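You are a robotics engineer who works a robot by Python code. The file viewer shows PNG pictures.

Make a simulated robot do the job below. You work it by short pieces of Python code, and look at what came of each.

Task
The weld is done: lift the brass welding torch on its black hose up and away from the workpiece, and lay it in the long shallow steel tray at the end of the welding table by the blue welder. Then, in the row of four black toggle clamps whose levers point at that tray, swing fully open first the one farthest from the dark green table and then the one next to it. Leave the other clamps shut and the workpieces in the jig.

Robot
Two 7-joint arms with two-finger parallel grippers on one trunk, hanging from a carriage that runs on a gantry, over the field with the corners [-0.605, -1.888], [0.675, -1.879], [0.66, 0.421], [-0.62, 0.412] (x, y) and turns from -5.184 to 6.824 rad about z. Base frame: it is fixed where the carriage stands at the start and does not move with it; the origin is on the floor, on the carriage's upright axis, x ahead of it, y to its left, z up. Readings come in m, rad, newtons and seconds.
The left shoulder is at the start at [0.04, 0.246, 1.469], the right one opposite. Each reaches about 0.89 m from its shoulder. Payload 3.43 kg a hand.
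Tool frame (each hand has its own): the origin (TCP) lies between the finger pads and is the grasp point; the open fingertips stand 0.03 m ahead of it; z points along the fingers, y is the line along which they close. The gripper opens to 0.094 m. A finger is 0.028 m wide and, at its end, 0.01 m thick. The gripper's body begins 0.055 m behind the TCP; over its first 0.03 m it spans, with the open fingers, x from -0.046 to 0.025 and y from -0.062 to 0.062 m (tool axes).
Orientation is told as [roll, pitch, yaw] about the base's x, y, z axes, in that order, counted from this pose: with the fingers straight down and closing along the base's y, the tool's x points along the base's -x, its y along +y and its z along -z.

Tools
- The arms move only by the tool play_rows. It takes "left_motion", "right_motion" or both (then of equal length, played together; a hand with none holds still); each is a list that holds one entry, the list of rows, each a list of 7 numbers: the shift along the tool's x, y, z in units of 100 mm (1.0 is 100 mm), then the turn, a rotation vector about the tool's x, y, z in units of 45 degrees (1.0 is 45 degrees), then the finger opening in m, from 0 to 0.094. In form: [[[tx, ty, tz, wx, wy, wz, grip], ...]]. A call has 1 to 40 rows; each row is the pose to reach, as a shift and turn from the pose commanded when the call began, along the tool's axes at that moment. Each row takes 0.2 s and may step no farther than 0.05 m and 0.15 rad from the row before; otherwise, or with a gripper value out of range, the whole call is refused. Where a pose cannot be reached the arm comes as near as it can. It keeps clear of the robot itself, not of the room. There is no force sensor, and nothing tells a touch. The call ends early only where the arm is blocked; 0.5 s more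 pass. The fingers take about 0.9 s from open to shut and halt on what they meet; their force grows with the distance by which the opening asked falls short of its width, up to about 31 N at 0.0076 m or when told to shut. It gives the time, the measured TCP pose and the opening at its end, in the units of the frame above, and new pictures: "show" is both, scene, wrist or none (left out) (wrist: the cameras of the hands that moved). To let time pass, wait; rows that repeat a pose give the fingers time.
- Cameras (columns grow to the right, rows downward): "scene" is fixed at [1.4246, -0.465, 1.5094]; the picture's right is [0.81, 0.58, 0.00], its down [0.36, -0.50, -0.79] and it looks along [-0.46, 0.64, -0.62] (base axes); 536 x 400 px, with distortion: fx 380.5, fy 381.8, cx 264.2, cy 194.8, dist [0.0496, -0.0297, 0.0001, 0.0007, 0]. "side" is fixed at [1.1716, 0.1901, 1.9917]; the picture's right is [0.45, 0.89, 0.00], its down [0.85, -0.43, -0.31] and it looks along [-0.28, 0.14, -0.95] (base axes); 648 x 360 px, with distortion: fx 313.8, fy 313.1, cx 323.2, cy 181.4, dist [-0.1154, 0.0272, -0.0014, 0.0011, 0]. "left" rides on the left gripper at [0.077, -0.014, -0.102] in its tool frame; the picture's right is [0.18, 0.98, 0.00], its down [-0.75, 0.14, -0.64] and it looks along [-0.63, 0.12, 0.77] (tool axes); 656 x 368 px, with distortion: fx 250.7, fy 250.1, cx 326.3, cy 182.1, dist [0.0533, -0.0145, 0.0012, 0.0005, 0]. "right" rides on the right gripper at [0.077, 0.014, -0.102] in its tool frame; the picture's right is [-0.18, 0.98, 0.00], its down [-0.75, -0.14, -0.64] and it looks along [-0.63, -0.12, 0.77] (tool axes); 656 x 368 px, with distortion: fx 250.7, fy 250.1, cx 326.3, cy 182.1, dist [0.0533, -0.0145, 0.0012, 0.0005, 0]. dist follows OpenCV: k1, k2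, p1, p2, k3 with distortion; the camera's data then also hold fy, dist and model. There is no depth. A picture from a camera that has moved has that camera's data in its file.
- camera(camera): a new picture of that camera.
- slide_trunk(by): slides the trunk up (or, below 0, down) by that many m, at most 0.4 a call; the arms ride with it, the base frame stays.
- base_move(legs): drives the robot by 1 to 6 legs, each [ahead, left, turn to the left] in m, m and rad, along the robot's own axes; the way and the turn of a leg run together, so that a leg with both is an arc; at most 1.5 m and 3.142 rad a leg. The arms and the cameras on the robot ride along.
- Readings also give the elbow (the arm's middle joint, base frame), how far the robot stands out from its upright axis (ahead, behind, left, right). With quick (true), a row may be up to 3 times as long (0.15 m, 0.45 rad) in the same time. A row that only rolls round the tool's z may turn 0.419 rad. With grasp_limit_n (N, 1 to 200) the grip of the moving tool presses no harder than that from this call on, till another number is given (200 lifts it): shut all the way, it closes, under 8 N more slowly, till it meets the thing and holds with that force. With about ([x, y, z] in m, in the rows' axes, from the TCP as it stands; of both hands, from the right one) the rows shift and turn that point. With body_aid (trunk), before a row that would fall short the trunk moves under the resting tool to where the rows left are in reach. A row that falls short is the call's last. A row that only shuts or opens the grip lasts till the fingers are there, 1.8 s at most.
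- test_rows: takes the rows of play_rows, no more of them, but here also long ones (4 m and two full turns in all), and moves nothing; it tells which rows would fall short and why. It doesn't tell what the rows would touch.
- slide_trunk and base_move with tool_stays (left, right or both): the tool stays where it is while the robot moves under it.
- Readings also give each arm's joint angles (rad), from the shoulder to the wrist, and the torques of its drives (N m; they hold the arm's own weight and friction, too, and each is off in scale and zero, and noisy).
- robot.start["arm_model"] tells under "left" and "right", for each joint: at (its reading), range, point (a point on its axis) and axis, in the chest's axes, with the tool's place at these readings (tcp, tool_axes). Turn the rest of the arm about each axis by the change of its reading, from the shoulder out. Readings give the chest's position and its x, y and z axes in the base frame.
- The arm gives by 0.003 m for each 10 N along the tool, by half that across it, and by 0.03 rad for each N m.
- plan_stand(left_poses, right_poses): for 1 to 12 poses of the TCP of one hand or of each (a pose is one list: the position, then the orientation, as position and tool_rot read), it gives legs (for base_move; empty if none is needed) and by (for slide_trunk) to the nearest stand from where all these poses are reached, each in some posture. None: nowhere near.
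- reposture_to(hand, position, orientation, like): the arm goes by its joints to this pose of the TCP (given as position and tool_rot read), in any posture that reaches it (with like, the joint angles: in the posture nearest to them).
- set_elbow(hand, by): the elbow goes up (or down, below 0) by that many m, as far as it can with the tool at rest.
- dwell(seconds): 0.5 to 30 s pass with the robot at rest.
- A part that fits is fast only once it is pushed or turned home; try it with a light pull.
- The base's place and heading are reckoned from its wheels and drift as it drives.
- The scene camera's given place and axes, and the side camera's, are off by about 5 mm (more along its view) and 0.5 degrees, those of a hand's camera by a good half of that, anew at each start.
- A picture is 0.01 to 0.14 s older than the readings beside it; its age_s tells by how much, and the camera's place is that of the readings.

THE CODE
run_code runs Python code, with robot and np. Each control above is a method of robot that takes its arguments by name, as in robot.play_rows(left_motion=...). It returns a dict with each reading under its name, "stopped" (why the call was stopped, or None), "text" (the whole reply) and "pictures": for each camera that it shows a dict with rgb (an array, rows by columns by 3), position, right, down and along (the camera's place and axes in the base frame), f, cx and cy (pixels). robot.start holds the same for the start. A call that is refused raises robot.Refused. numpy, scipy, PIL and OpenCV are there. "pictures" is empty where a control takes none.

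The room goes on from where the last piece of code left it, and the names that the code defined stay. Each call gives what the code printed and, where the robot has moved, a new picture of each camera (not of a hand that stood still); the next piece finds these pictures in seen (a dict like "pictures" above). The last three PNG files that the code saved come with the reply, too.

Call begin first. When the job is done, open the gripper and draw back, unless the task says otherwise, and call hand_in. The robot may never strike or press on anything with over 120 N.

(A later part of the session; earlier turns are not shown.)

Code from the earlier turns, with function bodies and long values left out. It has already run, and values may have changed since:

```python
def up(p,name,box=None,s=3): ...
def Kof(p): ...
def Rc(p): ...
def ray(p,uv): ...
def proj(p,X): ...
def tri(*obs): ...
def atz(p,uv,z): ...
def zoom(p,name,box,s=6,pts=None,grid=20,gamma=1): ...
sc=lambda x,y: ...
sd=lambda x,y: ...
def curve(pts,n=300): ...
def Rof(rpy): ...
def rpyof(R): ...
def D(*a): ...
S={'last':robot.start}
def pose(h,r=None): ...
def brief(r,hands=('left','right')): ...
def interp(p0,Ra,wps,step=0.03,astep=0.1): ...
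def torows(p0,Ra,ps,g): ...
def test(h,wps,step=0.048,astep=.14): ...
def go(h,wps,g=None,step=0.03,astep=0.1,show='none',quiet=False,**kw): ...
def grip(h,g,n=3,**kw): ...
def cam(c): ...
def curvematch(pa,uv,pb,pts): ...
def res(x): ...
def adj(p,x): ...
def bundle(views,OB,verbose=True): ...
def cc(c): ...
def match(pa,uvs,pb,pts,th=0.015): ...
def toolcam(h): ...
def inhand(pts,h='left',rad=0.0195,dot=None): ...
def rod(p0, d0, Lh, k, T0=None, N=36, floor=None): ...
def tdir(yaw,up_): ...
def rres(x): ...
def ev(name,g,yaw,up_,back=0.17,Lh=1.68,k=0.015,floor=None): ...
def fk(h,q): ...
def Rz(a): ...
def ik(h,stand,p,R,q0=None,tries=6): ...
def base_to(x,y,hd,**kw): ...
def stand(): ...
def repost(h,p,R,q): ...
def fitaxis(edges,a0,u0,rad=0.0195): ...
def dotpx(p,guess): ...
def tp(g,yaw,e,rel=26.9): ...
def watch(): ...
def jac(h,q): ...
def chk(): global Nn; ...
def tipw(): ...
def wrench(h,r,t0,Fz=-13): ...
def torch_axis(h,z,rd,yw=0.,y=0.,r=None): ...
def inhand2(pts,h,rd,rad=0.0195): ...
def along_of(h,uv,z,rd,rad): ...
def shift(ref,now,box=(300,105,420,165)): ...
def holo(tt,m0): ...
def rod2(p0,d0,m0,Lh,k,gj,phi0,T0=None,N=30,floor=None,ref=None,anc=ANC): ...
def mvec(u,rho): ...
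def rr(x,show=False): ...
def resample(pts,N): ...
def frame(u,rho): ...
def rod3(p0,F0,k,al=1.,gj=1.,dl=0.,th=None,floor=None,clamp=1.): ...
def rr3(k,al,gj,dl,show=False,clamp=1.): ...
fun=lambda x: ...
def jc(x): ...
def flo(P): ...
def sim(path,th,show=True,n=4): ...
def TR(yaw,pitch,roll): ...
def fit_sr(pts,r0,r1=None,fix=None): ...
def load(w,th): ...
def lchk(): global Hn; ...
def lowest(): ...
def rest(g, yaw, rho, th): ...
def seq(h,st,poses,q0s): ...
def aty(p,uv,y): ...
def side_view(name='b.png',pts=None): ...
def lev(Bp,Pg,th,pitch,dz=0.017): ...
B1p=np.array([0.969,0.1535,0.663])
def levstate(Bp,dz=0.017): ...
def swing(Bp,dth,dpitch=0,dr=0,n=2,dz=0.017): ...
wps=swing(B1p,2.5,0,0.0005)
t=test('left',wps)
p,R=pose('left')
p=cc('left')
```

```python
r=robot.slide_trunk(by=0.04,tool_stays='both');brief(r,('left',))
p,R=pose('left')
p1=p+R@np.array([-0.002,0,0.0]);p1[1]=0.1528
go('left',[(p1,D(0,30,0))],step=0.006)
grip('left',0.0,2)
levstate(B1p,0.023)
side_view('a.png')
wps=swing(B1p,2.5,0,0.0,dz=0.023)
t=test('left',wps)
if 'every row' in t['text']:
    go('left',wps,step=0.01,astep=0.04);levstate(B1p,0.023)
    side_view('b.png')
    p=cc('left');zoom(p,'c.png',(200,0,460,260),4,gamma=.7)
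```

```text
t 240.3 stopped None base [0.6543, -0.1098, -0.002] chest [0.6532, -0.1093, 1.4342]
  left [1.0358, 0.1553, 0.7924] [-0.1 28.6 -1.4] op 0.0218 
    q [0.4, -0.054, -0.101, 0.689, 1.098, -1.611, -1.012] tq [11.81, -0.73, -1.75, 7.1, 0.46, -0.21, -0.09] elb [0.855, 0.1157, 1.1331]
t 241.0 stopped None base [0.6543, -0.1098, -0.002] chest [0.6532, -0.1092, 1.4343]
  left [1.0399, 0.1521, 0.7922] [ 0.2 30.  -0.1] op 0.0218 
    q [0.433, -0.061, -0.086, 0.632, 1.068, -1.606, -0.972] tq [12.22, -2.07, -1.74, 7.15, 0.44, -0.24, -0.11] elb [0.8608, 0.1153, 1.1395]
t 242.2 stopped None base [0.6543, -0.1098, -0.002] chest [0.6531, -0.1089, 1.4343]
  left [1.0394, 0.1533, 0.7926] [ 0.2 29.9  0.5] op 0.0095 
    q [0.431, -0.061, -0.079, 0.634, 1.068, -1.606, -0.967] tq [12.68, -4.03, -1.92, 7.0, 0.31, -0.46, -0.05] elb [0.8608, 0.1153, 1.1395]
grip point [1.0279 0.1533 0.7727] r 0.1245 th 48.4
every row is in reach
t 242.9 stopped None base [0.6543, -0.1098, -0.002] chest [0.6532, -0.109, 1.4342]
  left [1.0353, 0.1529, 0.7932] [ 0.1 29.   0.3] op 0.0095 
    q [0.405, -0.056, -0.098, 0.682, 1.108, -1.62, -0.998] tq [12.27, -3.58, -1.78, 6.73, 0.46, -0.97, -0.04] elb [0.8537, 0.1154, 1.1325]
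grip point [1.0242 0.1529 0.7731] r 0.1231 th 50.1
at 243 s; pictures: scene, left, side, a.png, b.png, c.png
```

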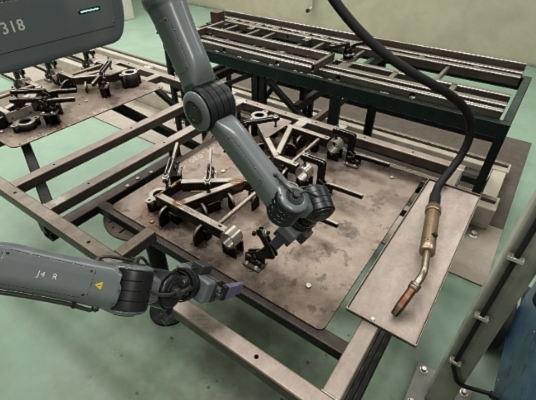

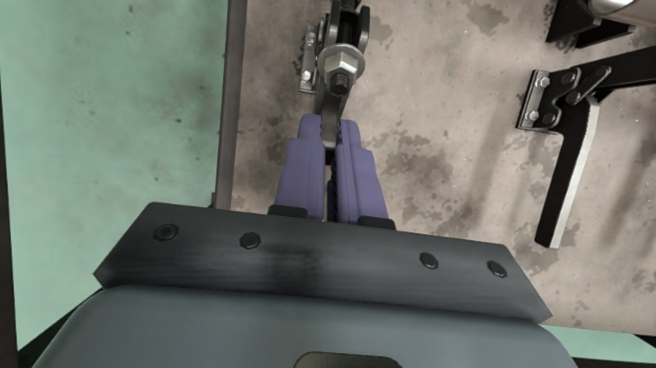

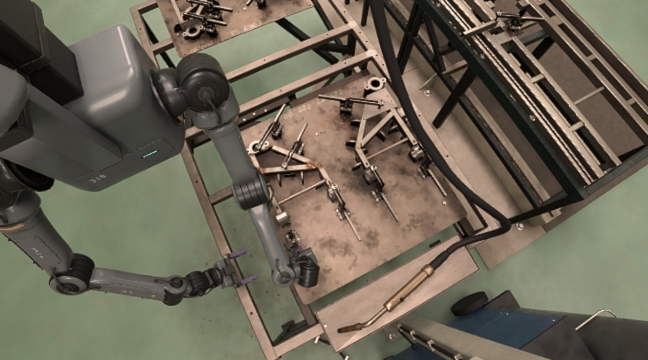

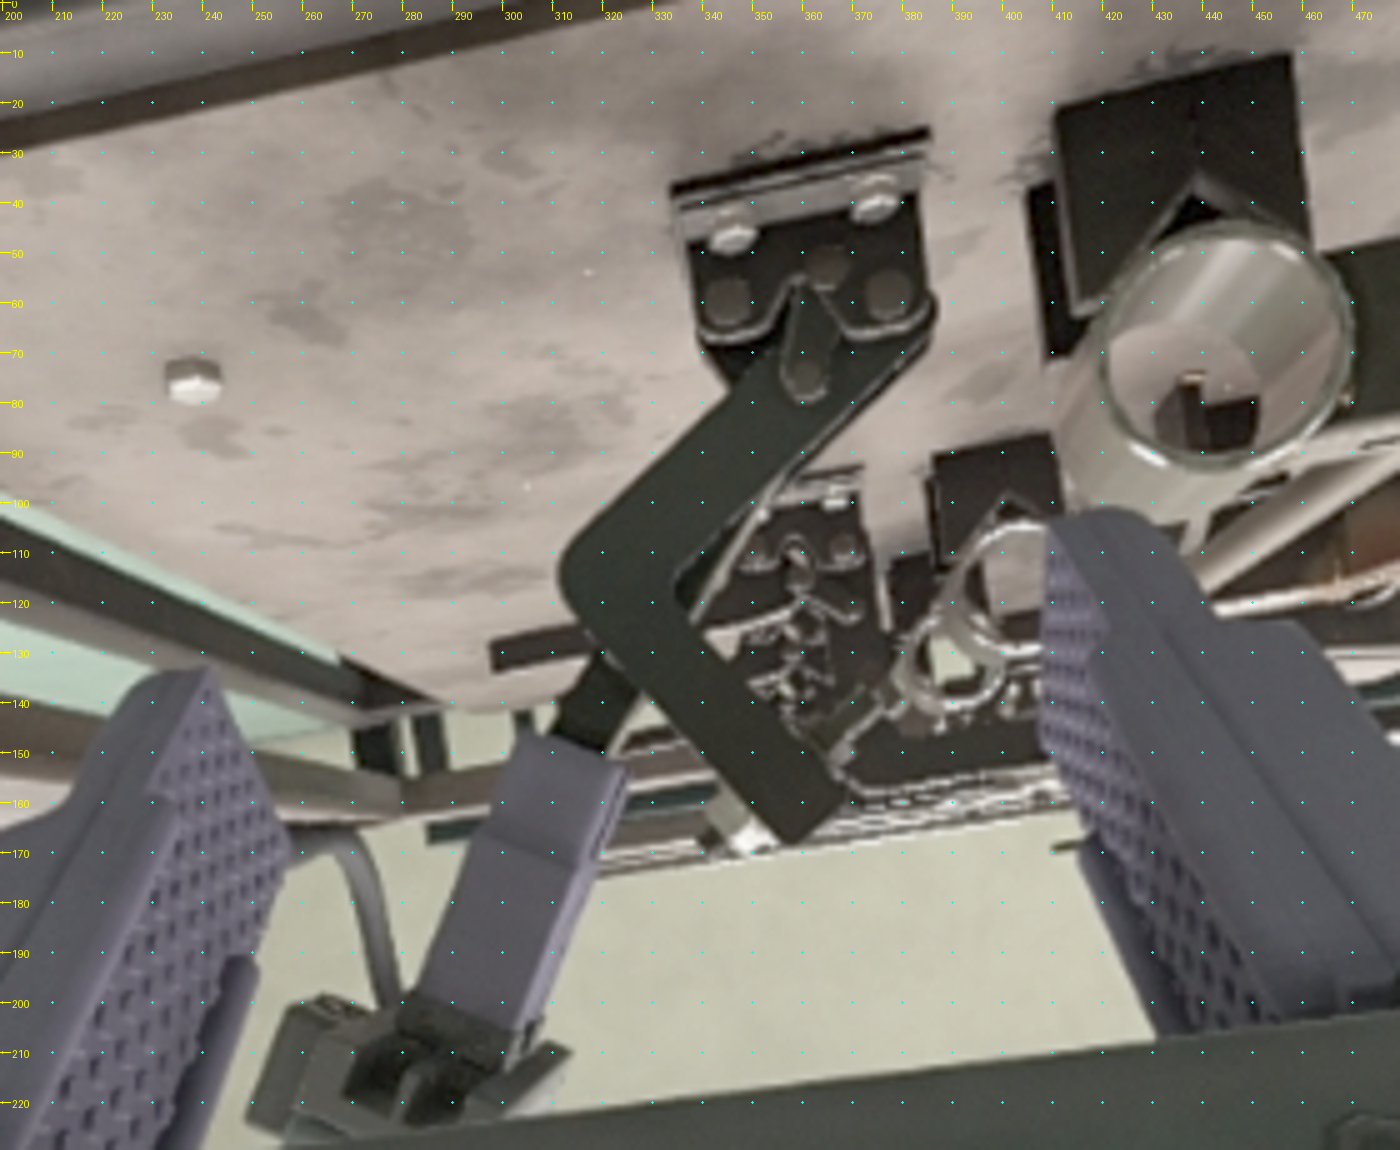

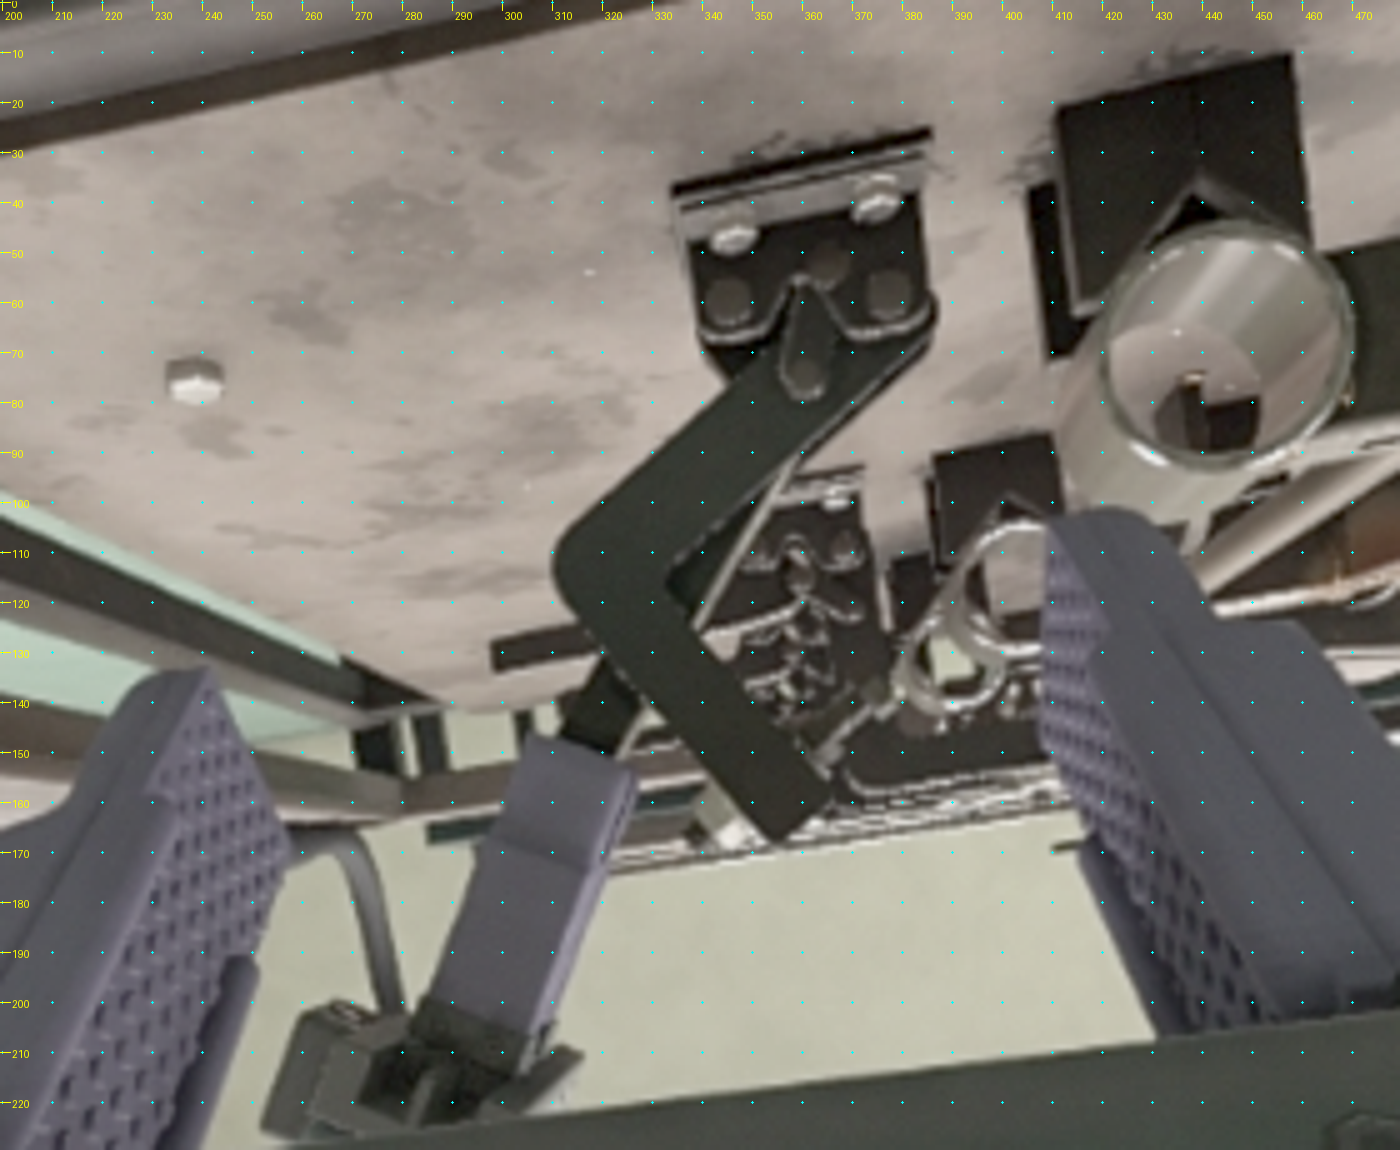

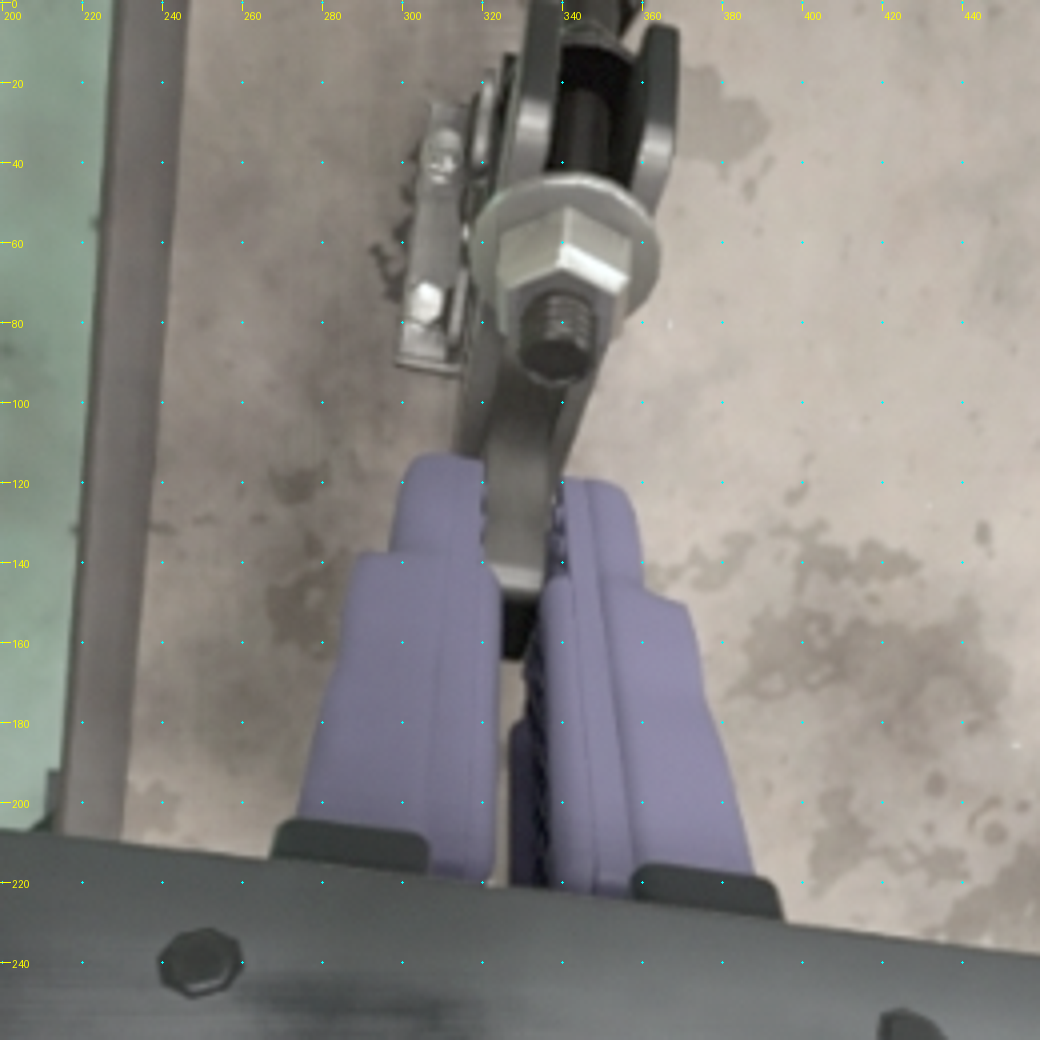

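```python
wps=swing(B1p,2.0,0.5,0.001,dz=0.023)
t=test('left',wps)
if 'every row' in t['text']:
    go('left',wps,step=0.01,astep=0.04);levstate(B1p,0.023)
    side_view('b.png')
    p=cc('left');zoom(p,'c.png',(200,0,460,260),4,gamma=.7)
```

```text
every row is in reach
t 243.6 stopped None base [0.6543, -0.1098, -0.002] chest [0.6532, -0.1089, 1.4343]
  left [1.0315, 0.1536, 0.7962] [ 0.3 29.5  0.5] op 0.0096 
    q [0.394, -0.047, -0.129, 0.695, 1.138, -1.651, -1.014] tq [12.18, -3.74, -1.88, 6.41, 0.46, -1.03, 0.01] elb [0.8512, 0.1167, 1.1333]
grip point [1.0202 0.1536 0.7762] r 0.1242 th 52.3
at 244 s; pictures: scene, left, side, b.png, c.png
```

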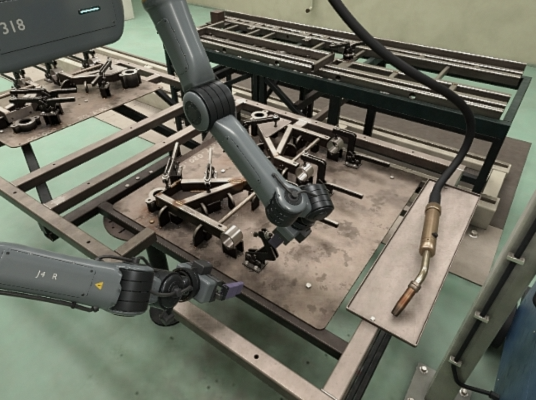

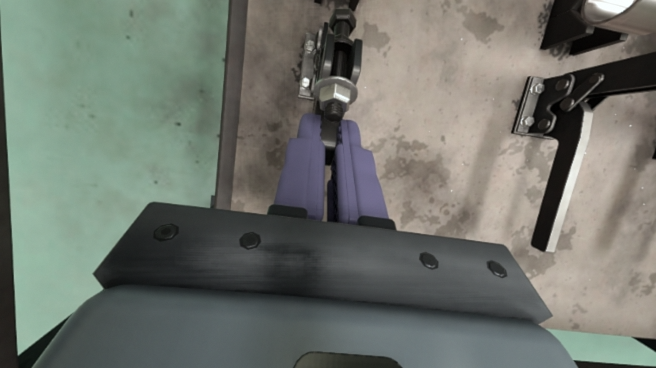

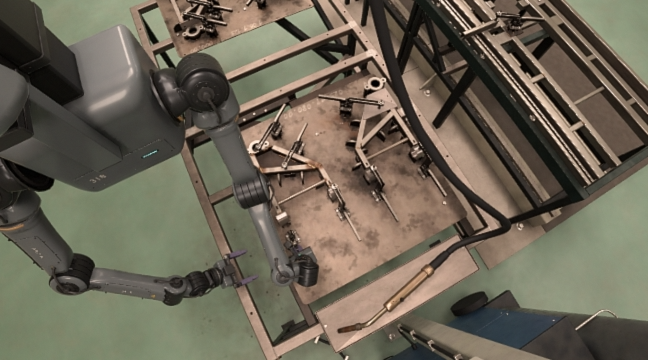

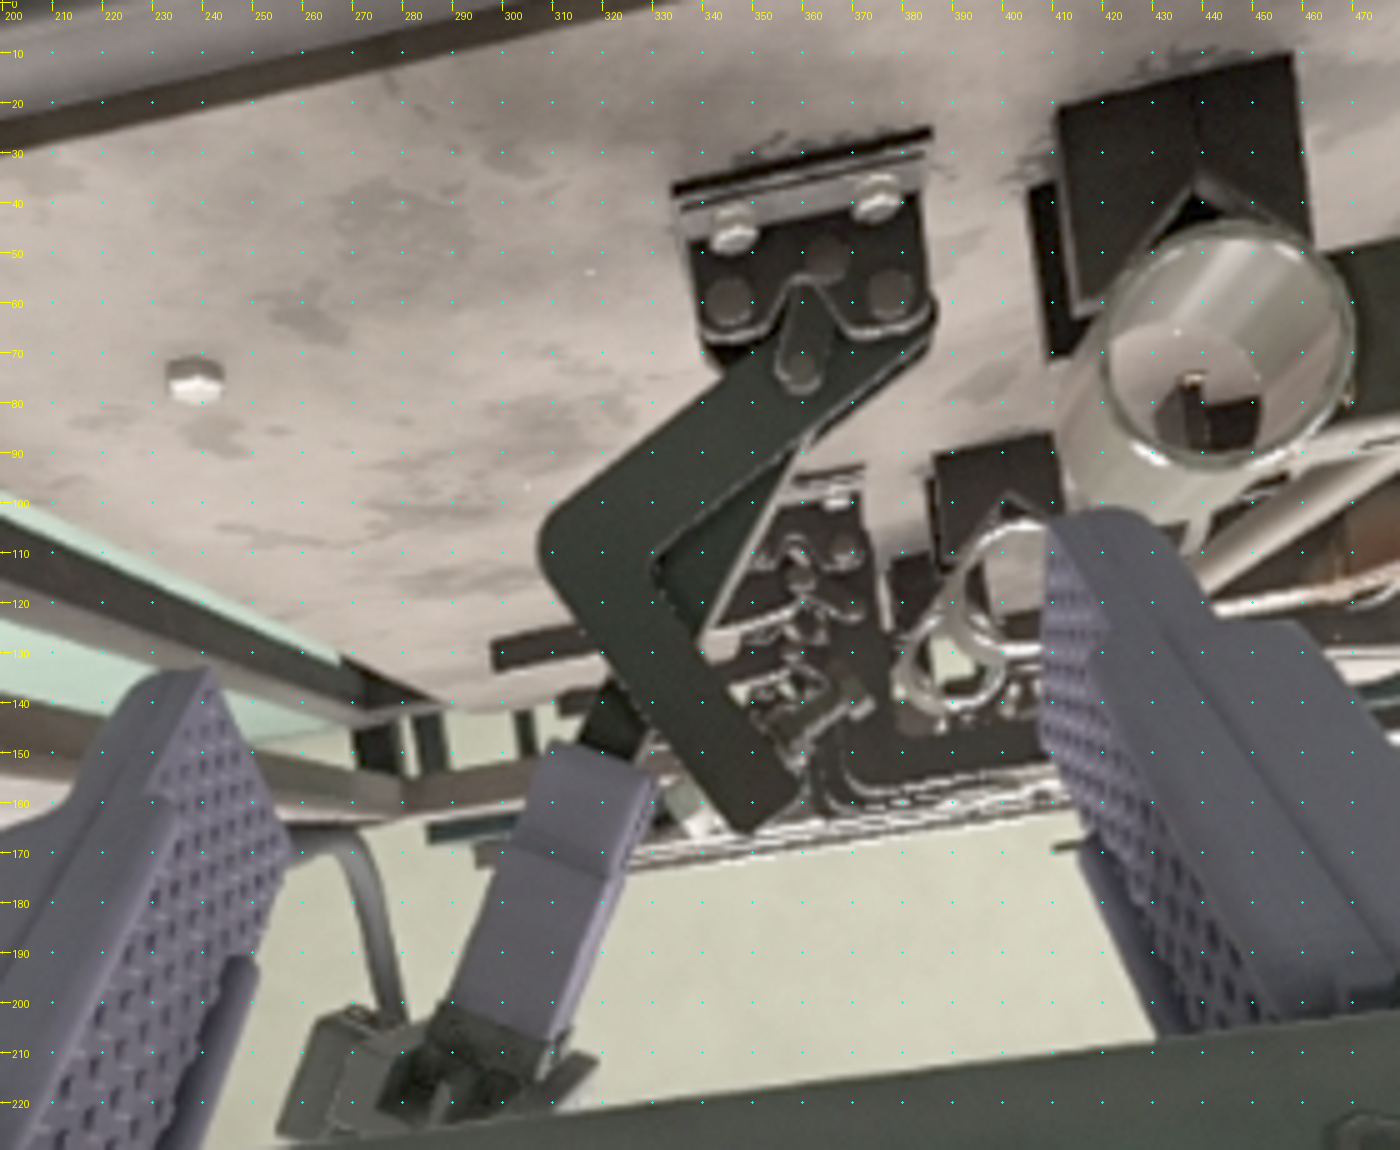

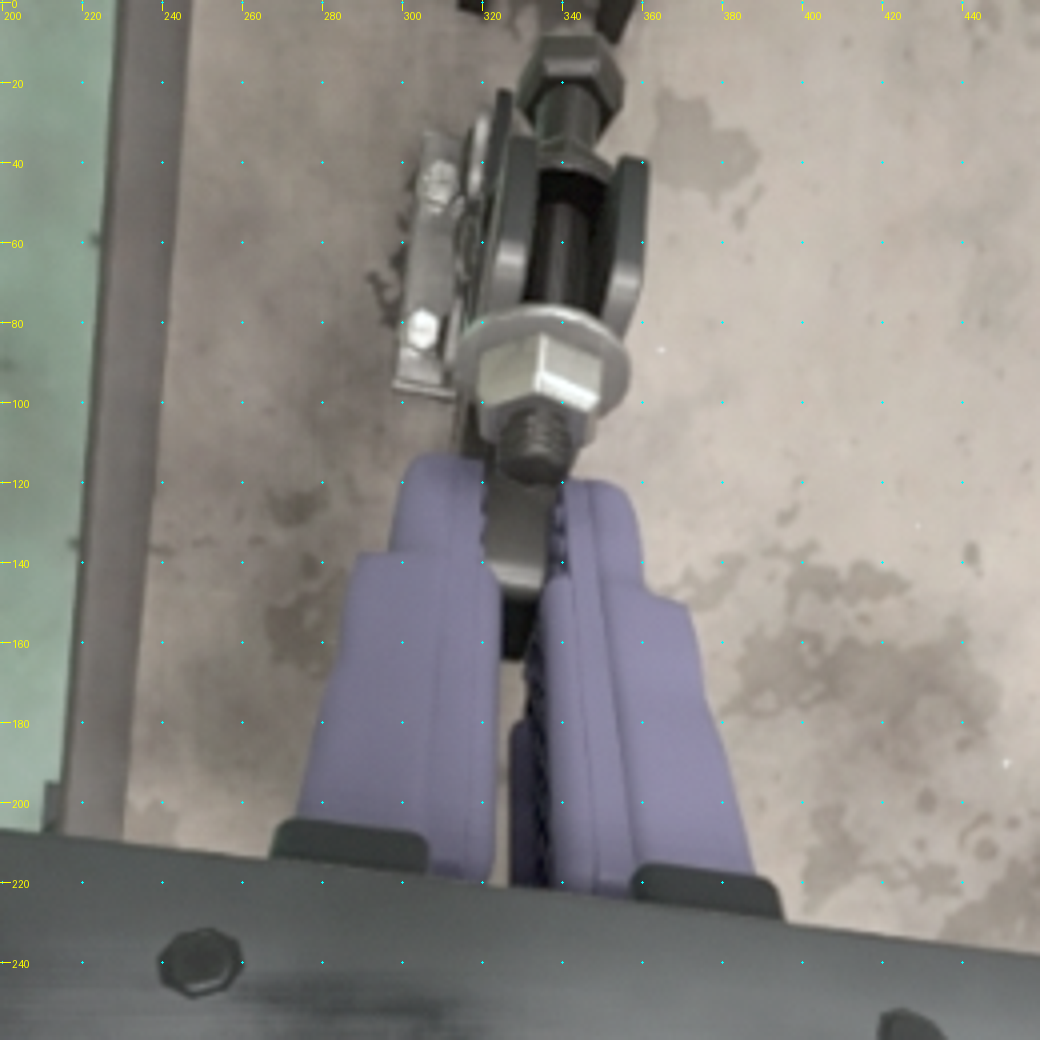

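```python
Q0=cc('right')
wps=swing(B1p,1.0,0.0,0.0,n=1,dz=0.023)
go('left',wps,step=0.01,astep=0.04);levstate(B1p,0.023)
Q1=cc('right')
zoom(Q0,'a.png',(290,90,400,190),10,gamma=.5,grid=10)
zoom(Q1,'b.png',(290,90,400,190),10,gamma=.5,grid=10)
p=cc('left');zoom(p,'c.png',(270,20,400,190),6,gamma=.7)
```

```text
t 244.1 stopped None base [0.6543, -0.1098, -0.002] chest [0.6535, -0.109, 1.4341]
  left [1.0291, 0.1532, 0.7965] [ 0.3 29.5  0.4] op 0.0095 
    q [0.389, -0.044, -0.138, 0.702, 1.148, -1.658, -1.021] tq [12.02, -4.31, -1.92, 6.41, 0.63, -1.39, 0.05] elb [0.8508, 0.1189, 1.134]
grip point [1.0178 0.1533 0.7765] r 0.1235 th 53.4
at 244 s; pictures: scene, side, a.png, b.png, c.png
```

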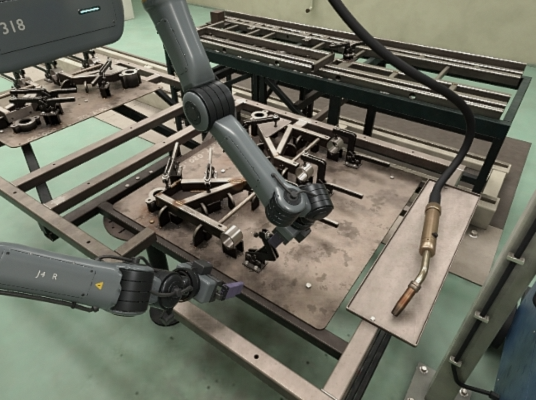

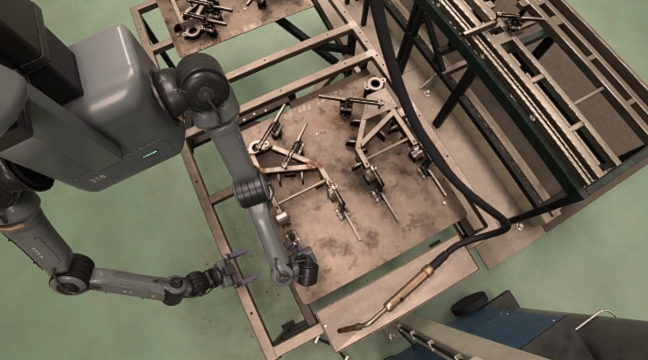

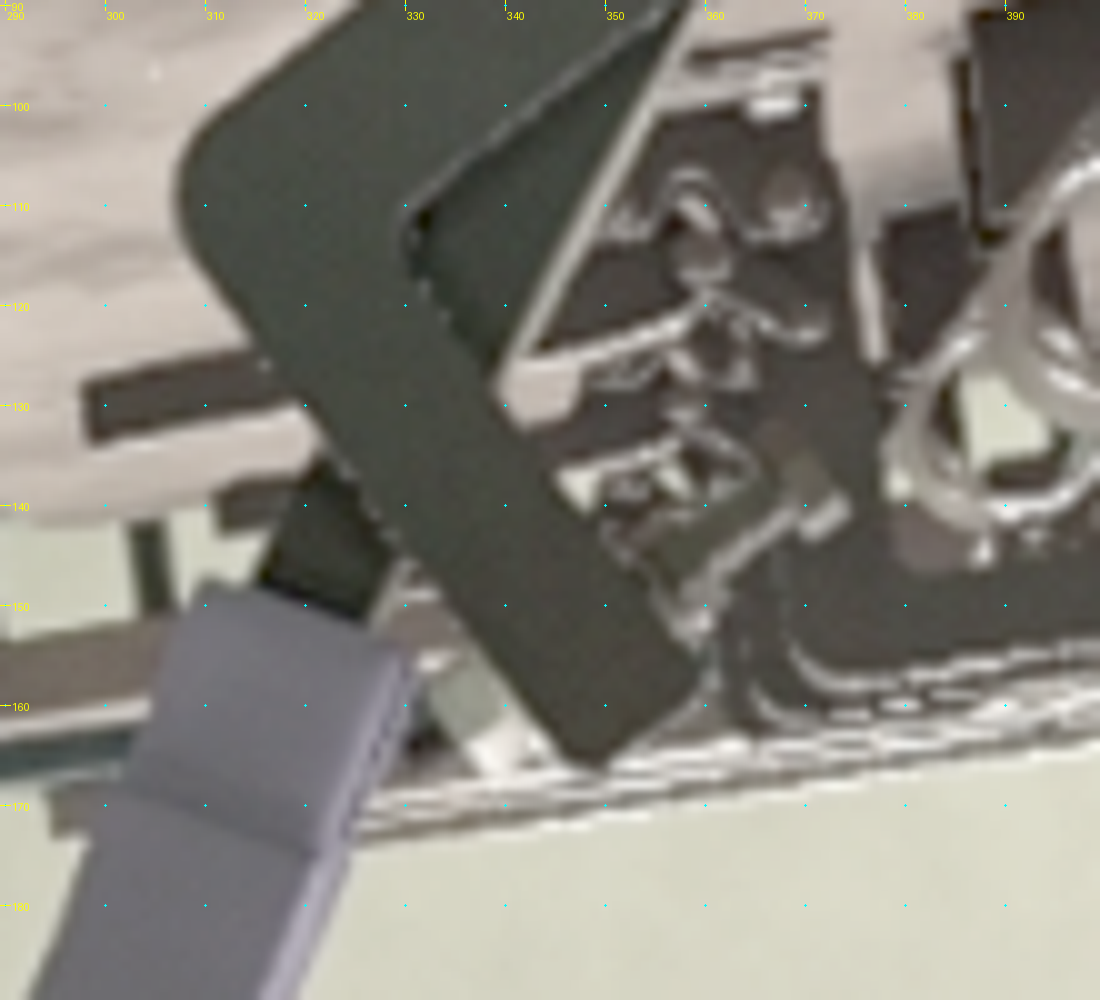

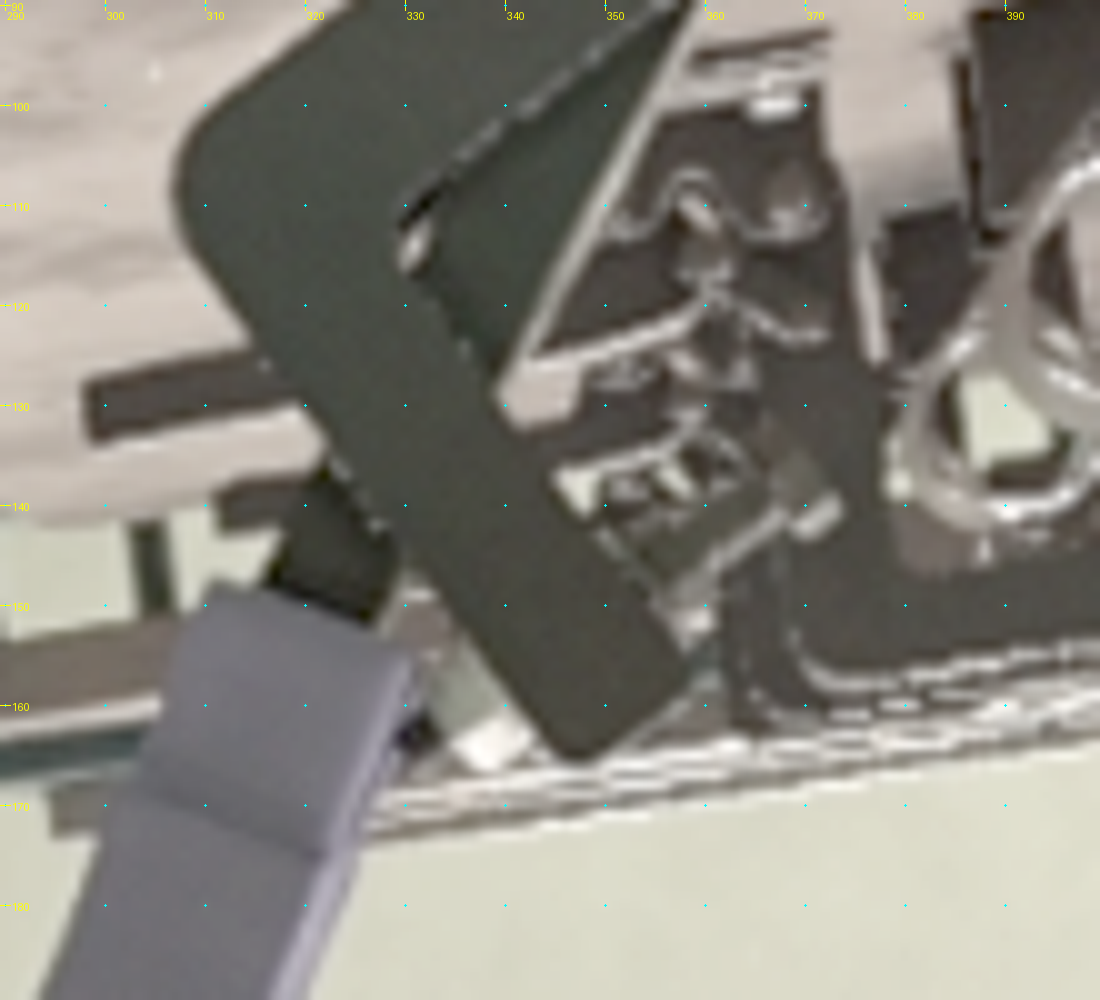

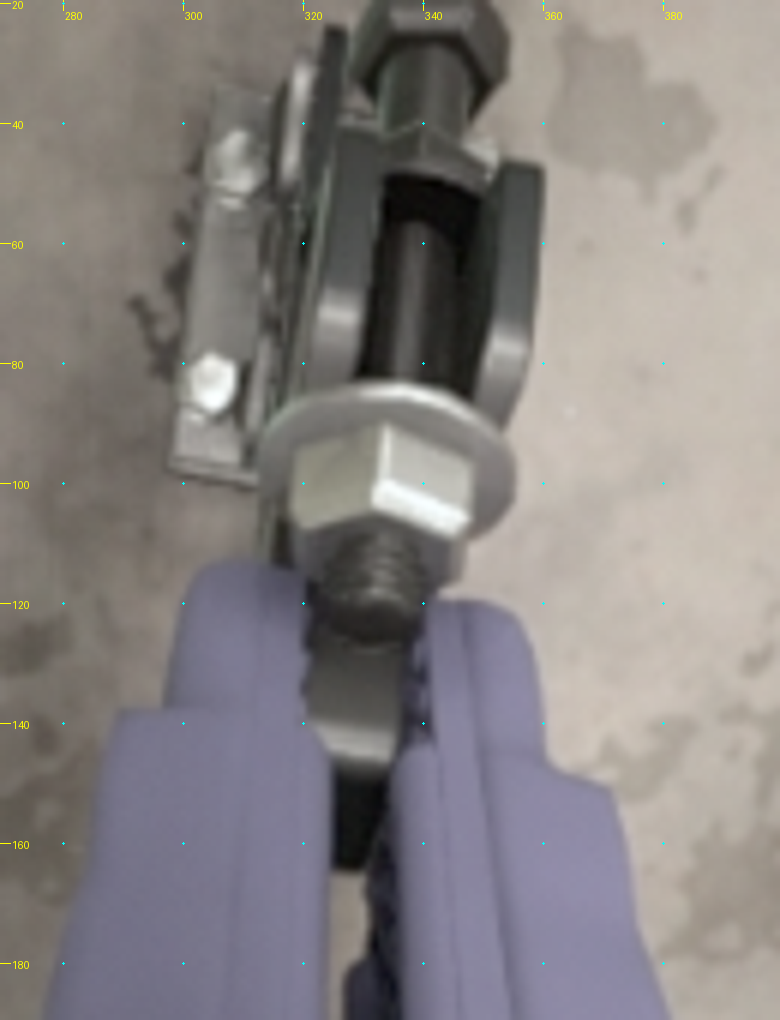

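```python
grip('left',0.024,3)
p,R=pose('left')
go('left',[(p+R@np.array([-0.012,0,0]),R),(p+R@np.array([-0.026,0,0.002]),R)],step=0.008,quiet=True)
p,R=pose('left');p[1]=0.153
go('left',[(p,D(0,31,0))],step=0.008,quiet=True)
grip('left',0.0,2)
Q2=cc('right')
zoom(Q2,'b.png',(270,90,400,200),9,gamma=.5,grid=10)
p=cc('left');zoom(p,'c.png',(270,20,400,190),6,gamma=.7)
```

```text
t 245.2 stopped None base [0.6542, -0.1098, -0.002] chest [0.6531, -0.1092, 1.4343]
  left [1.0281, 0.152, 0.797] [ 0.2 30.7  0.2] op 0.0244 
    q [0.4, -0.042, -0.148, 0.682, 1.145, -1.676, -1.018] tq [12.59, -0.91, -1.57, 6.62, 0.33, -0.19, -0.02] elb [0.854, 0.1205, 1.1345]
t 248.1 stopped None base [0.6543, -0.1098, -0.002] chest [0.6531, -0.1089, 1.4343]
  left [1.0493, 0.153, 0.7825] [ 0.2 30.7 -0.1] op 0.0094 
    q [0.501, -0.073, -0.002, 0.506, 0.922, -1.524, -0.859] tq [13.37, -4.23, -1.72, 6.99, 0.29, -0.46, -0.04] elb [0.8843, 0.1124, 1.1523]
at 248 s; pictures: scene, left, side, b.png, c.png
```

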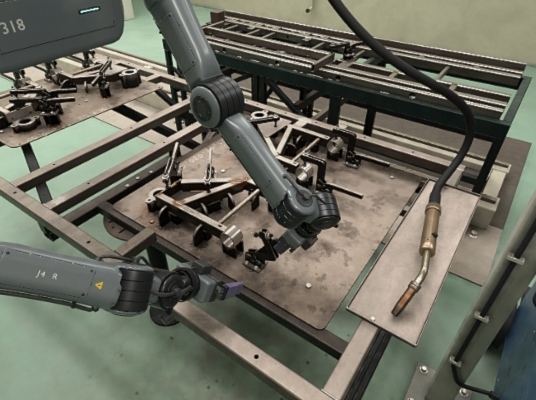

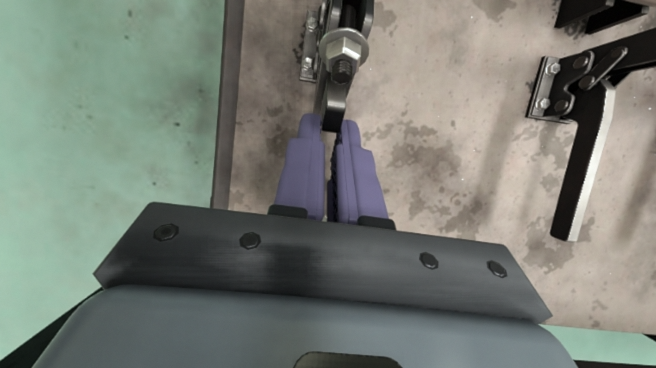

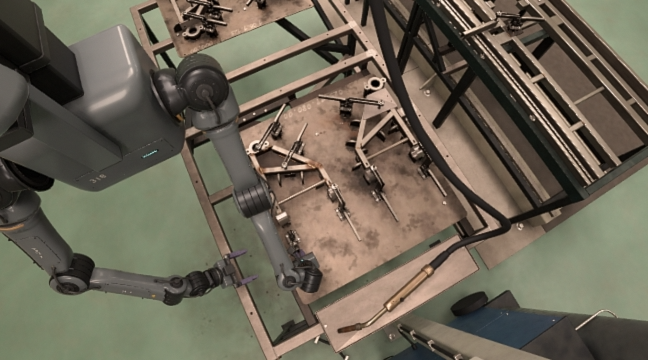

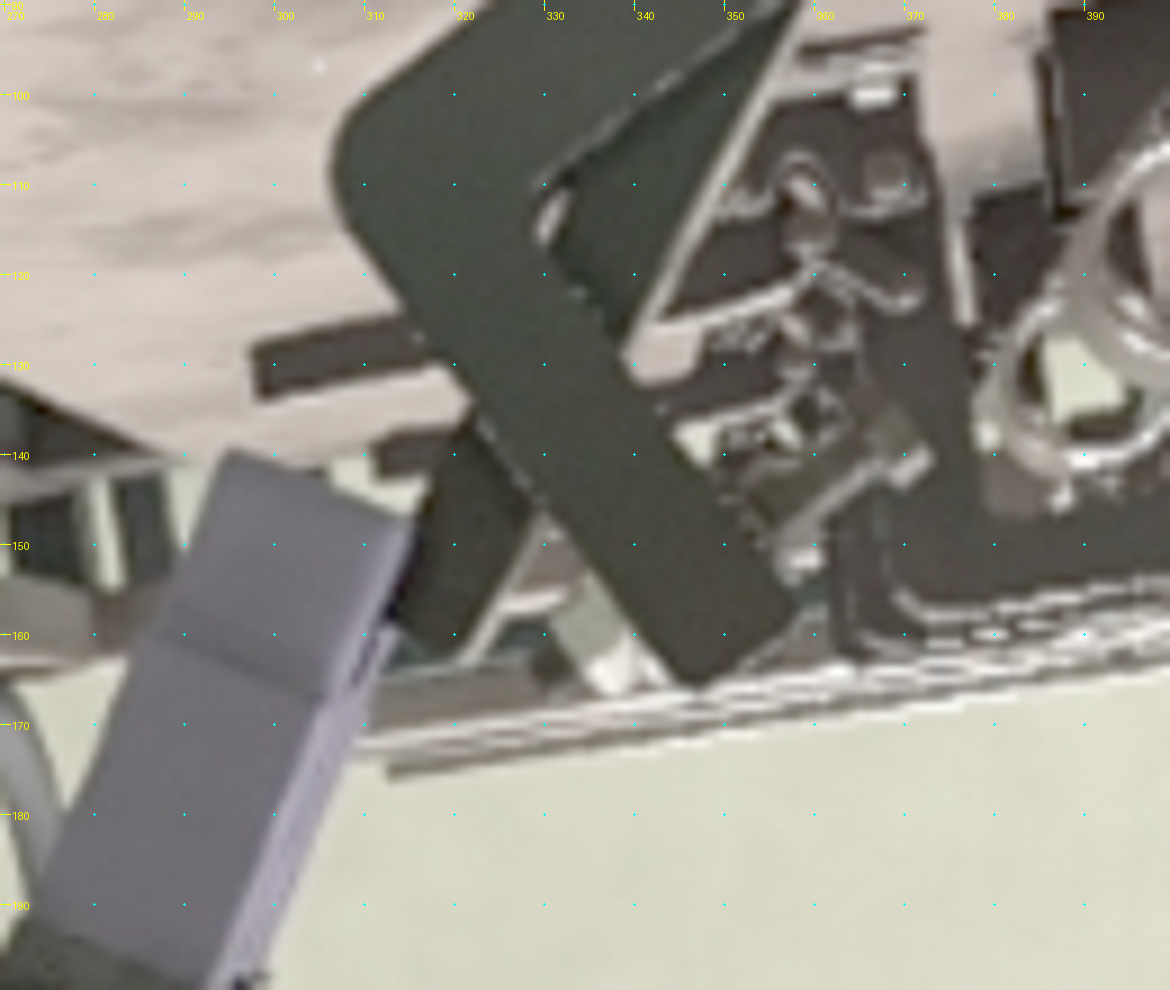

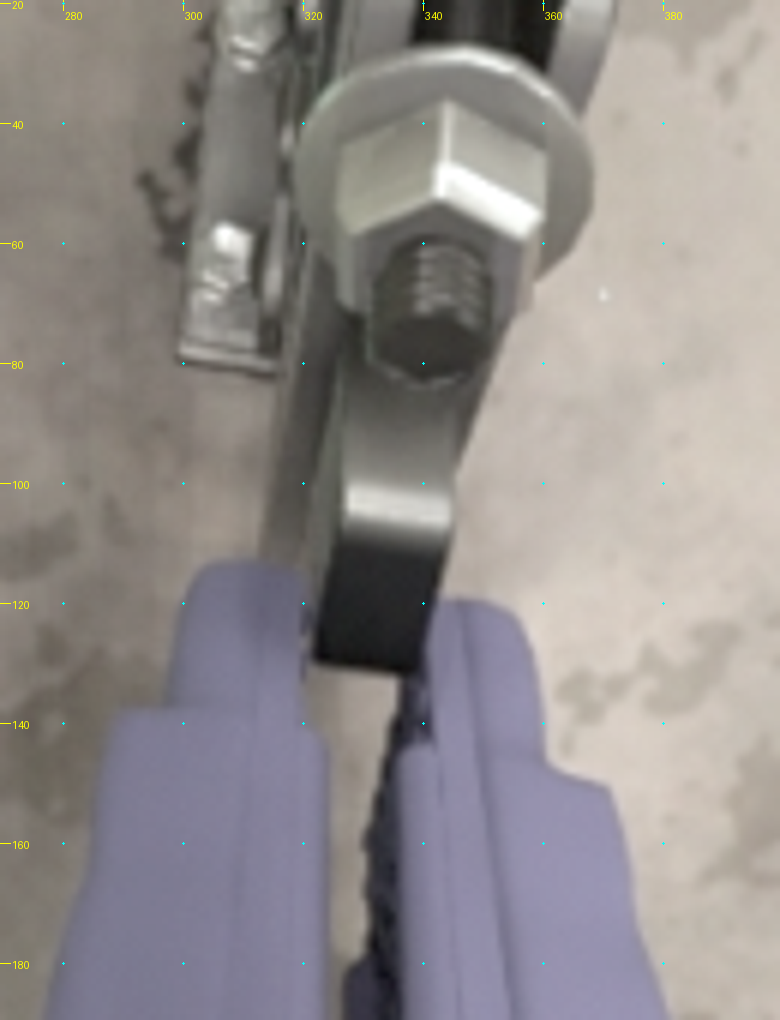

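```python
grip('left',0.02,3)
p,R=pose('left')
go('left',[(p+R@np.array([-0.007,0,0.001]),R)],step=0.008,quiet=True)
grip('left',0.0,2)
Q2=cc('right')
zoom(Q2,'a.png',(270,90,400,200),9,gamma=.5,grid=10)
if S['last']['left_opening']<0.003:
    p,R=pose('left')
    go('left',[(p+R@np.array([0.010,0,0.0]),R)],step=0.003)
    Q3=cc('right')
    zoom(Q3,'b.png',(270,90,400,200),9,gamma=.5,grid=10)
p=cc('left');zoom(p,'c.png',(270,20,400,190),6,gamma=.7)
```

```text
t 249.3 stopped None base [0.6543, -0.1098, -0.002] chest [0.6532, -0.1092, 1.4343]
  left [1.0491, 0.1524, 0.7834] [ 0.1 30.7 -0.1] op 0.0201 
    q [0.503, -0.073, -0.002, 0.503, 0.918, -1.522, -0.855] tq [13.34, -1.02, -1.82, 6.58, 0.36, -0.24, -0.05] elb [0.8841, 0.1124, 1.1518]
t 251.0 stopped None base [0.6543, -0.1098, -0.002] chest [0.6532, -0.1092, 1.4343]
  left [1.0547, 0.1535, 0.7788] [ 0.2 30.7 -0.1] op 0.0 
    q [0.538, -0.073, 0.033, 0.438, 0.838, -1.482, -0.789] tq [13.87, -1.7, -1.83, 6.58, 0.35, -0.26, -0.05] elb [0.8919, 0.1135, 1.1624]
t 252.4 stopped None base [0.6543, -0.1098, -0.002] chest [0.6534, -0.1093, 1.4354]
  left [1.0472, 0.1523, 0.7838] [ 0.1 30.7 -0.1] op 0.0 
    q [0.496, -0.075, -0.002, 0.51, 0.935, -1.522, -0.873] tq [12.98, -0.91, -1.96, 6.73, 0.49, -0.36, -0.09] elb [0.8795, 0.1124, 1.1531]
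at 252 s; pictures: scene, left, side, a.png, b.png, c.png
```

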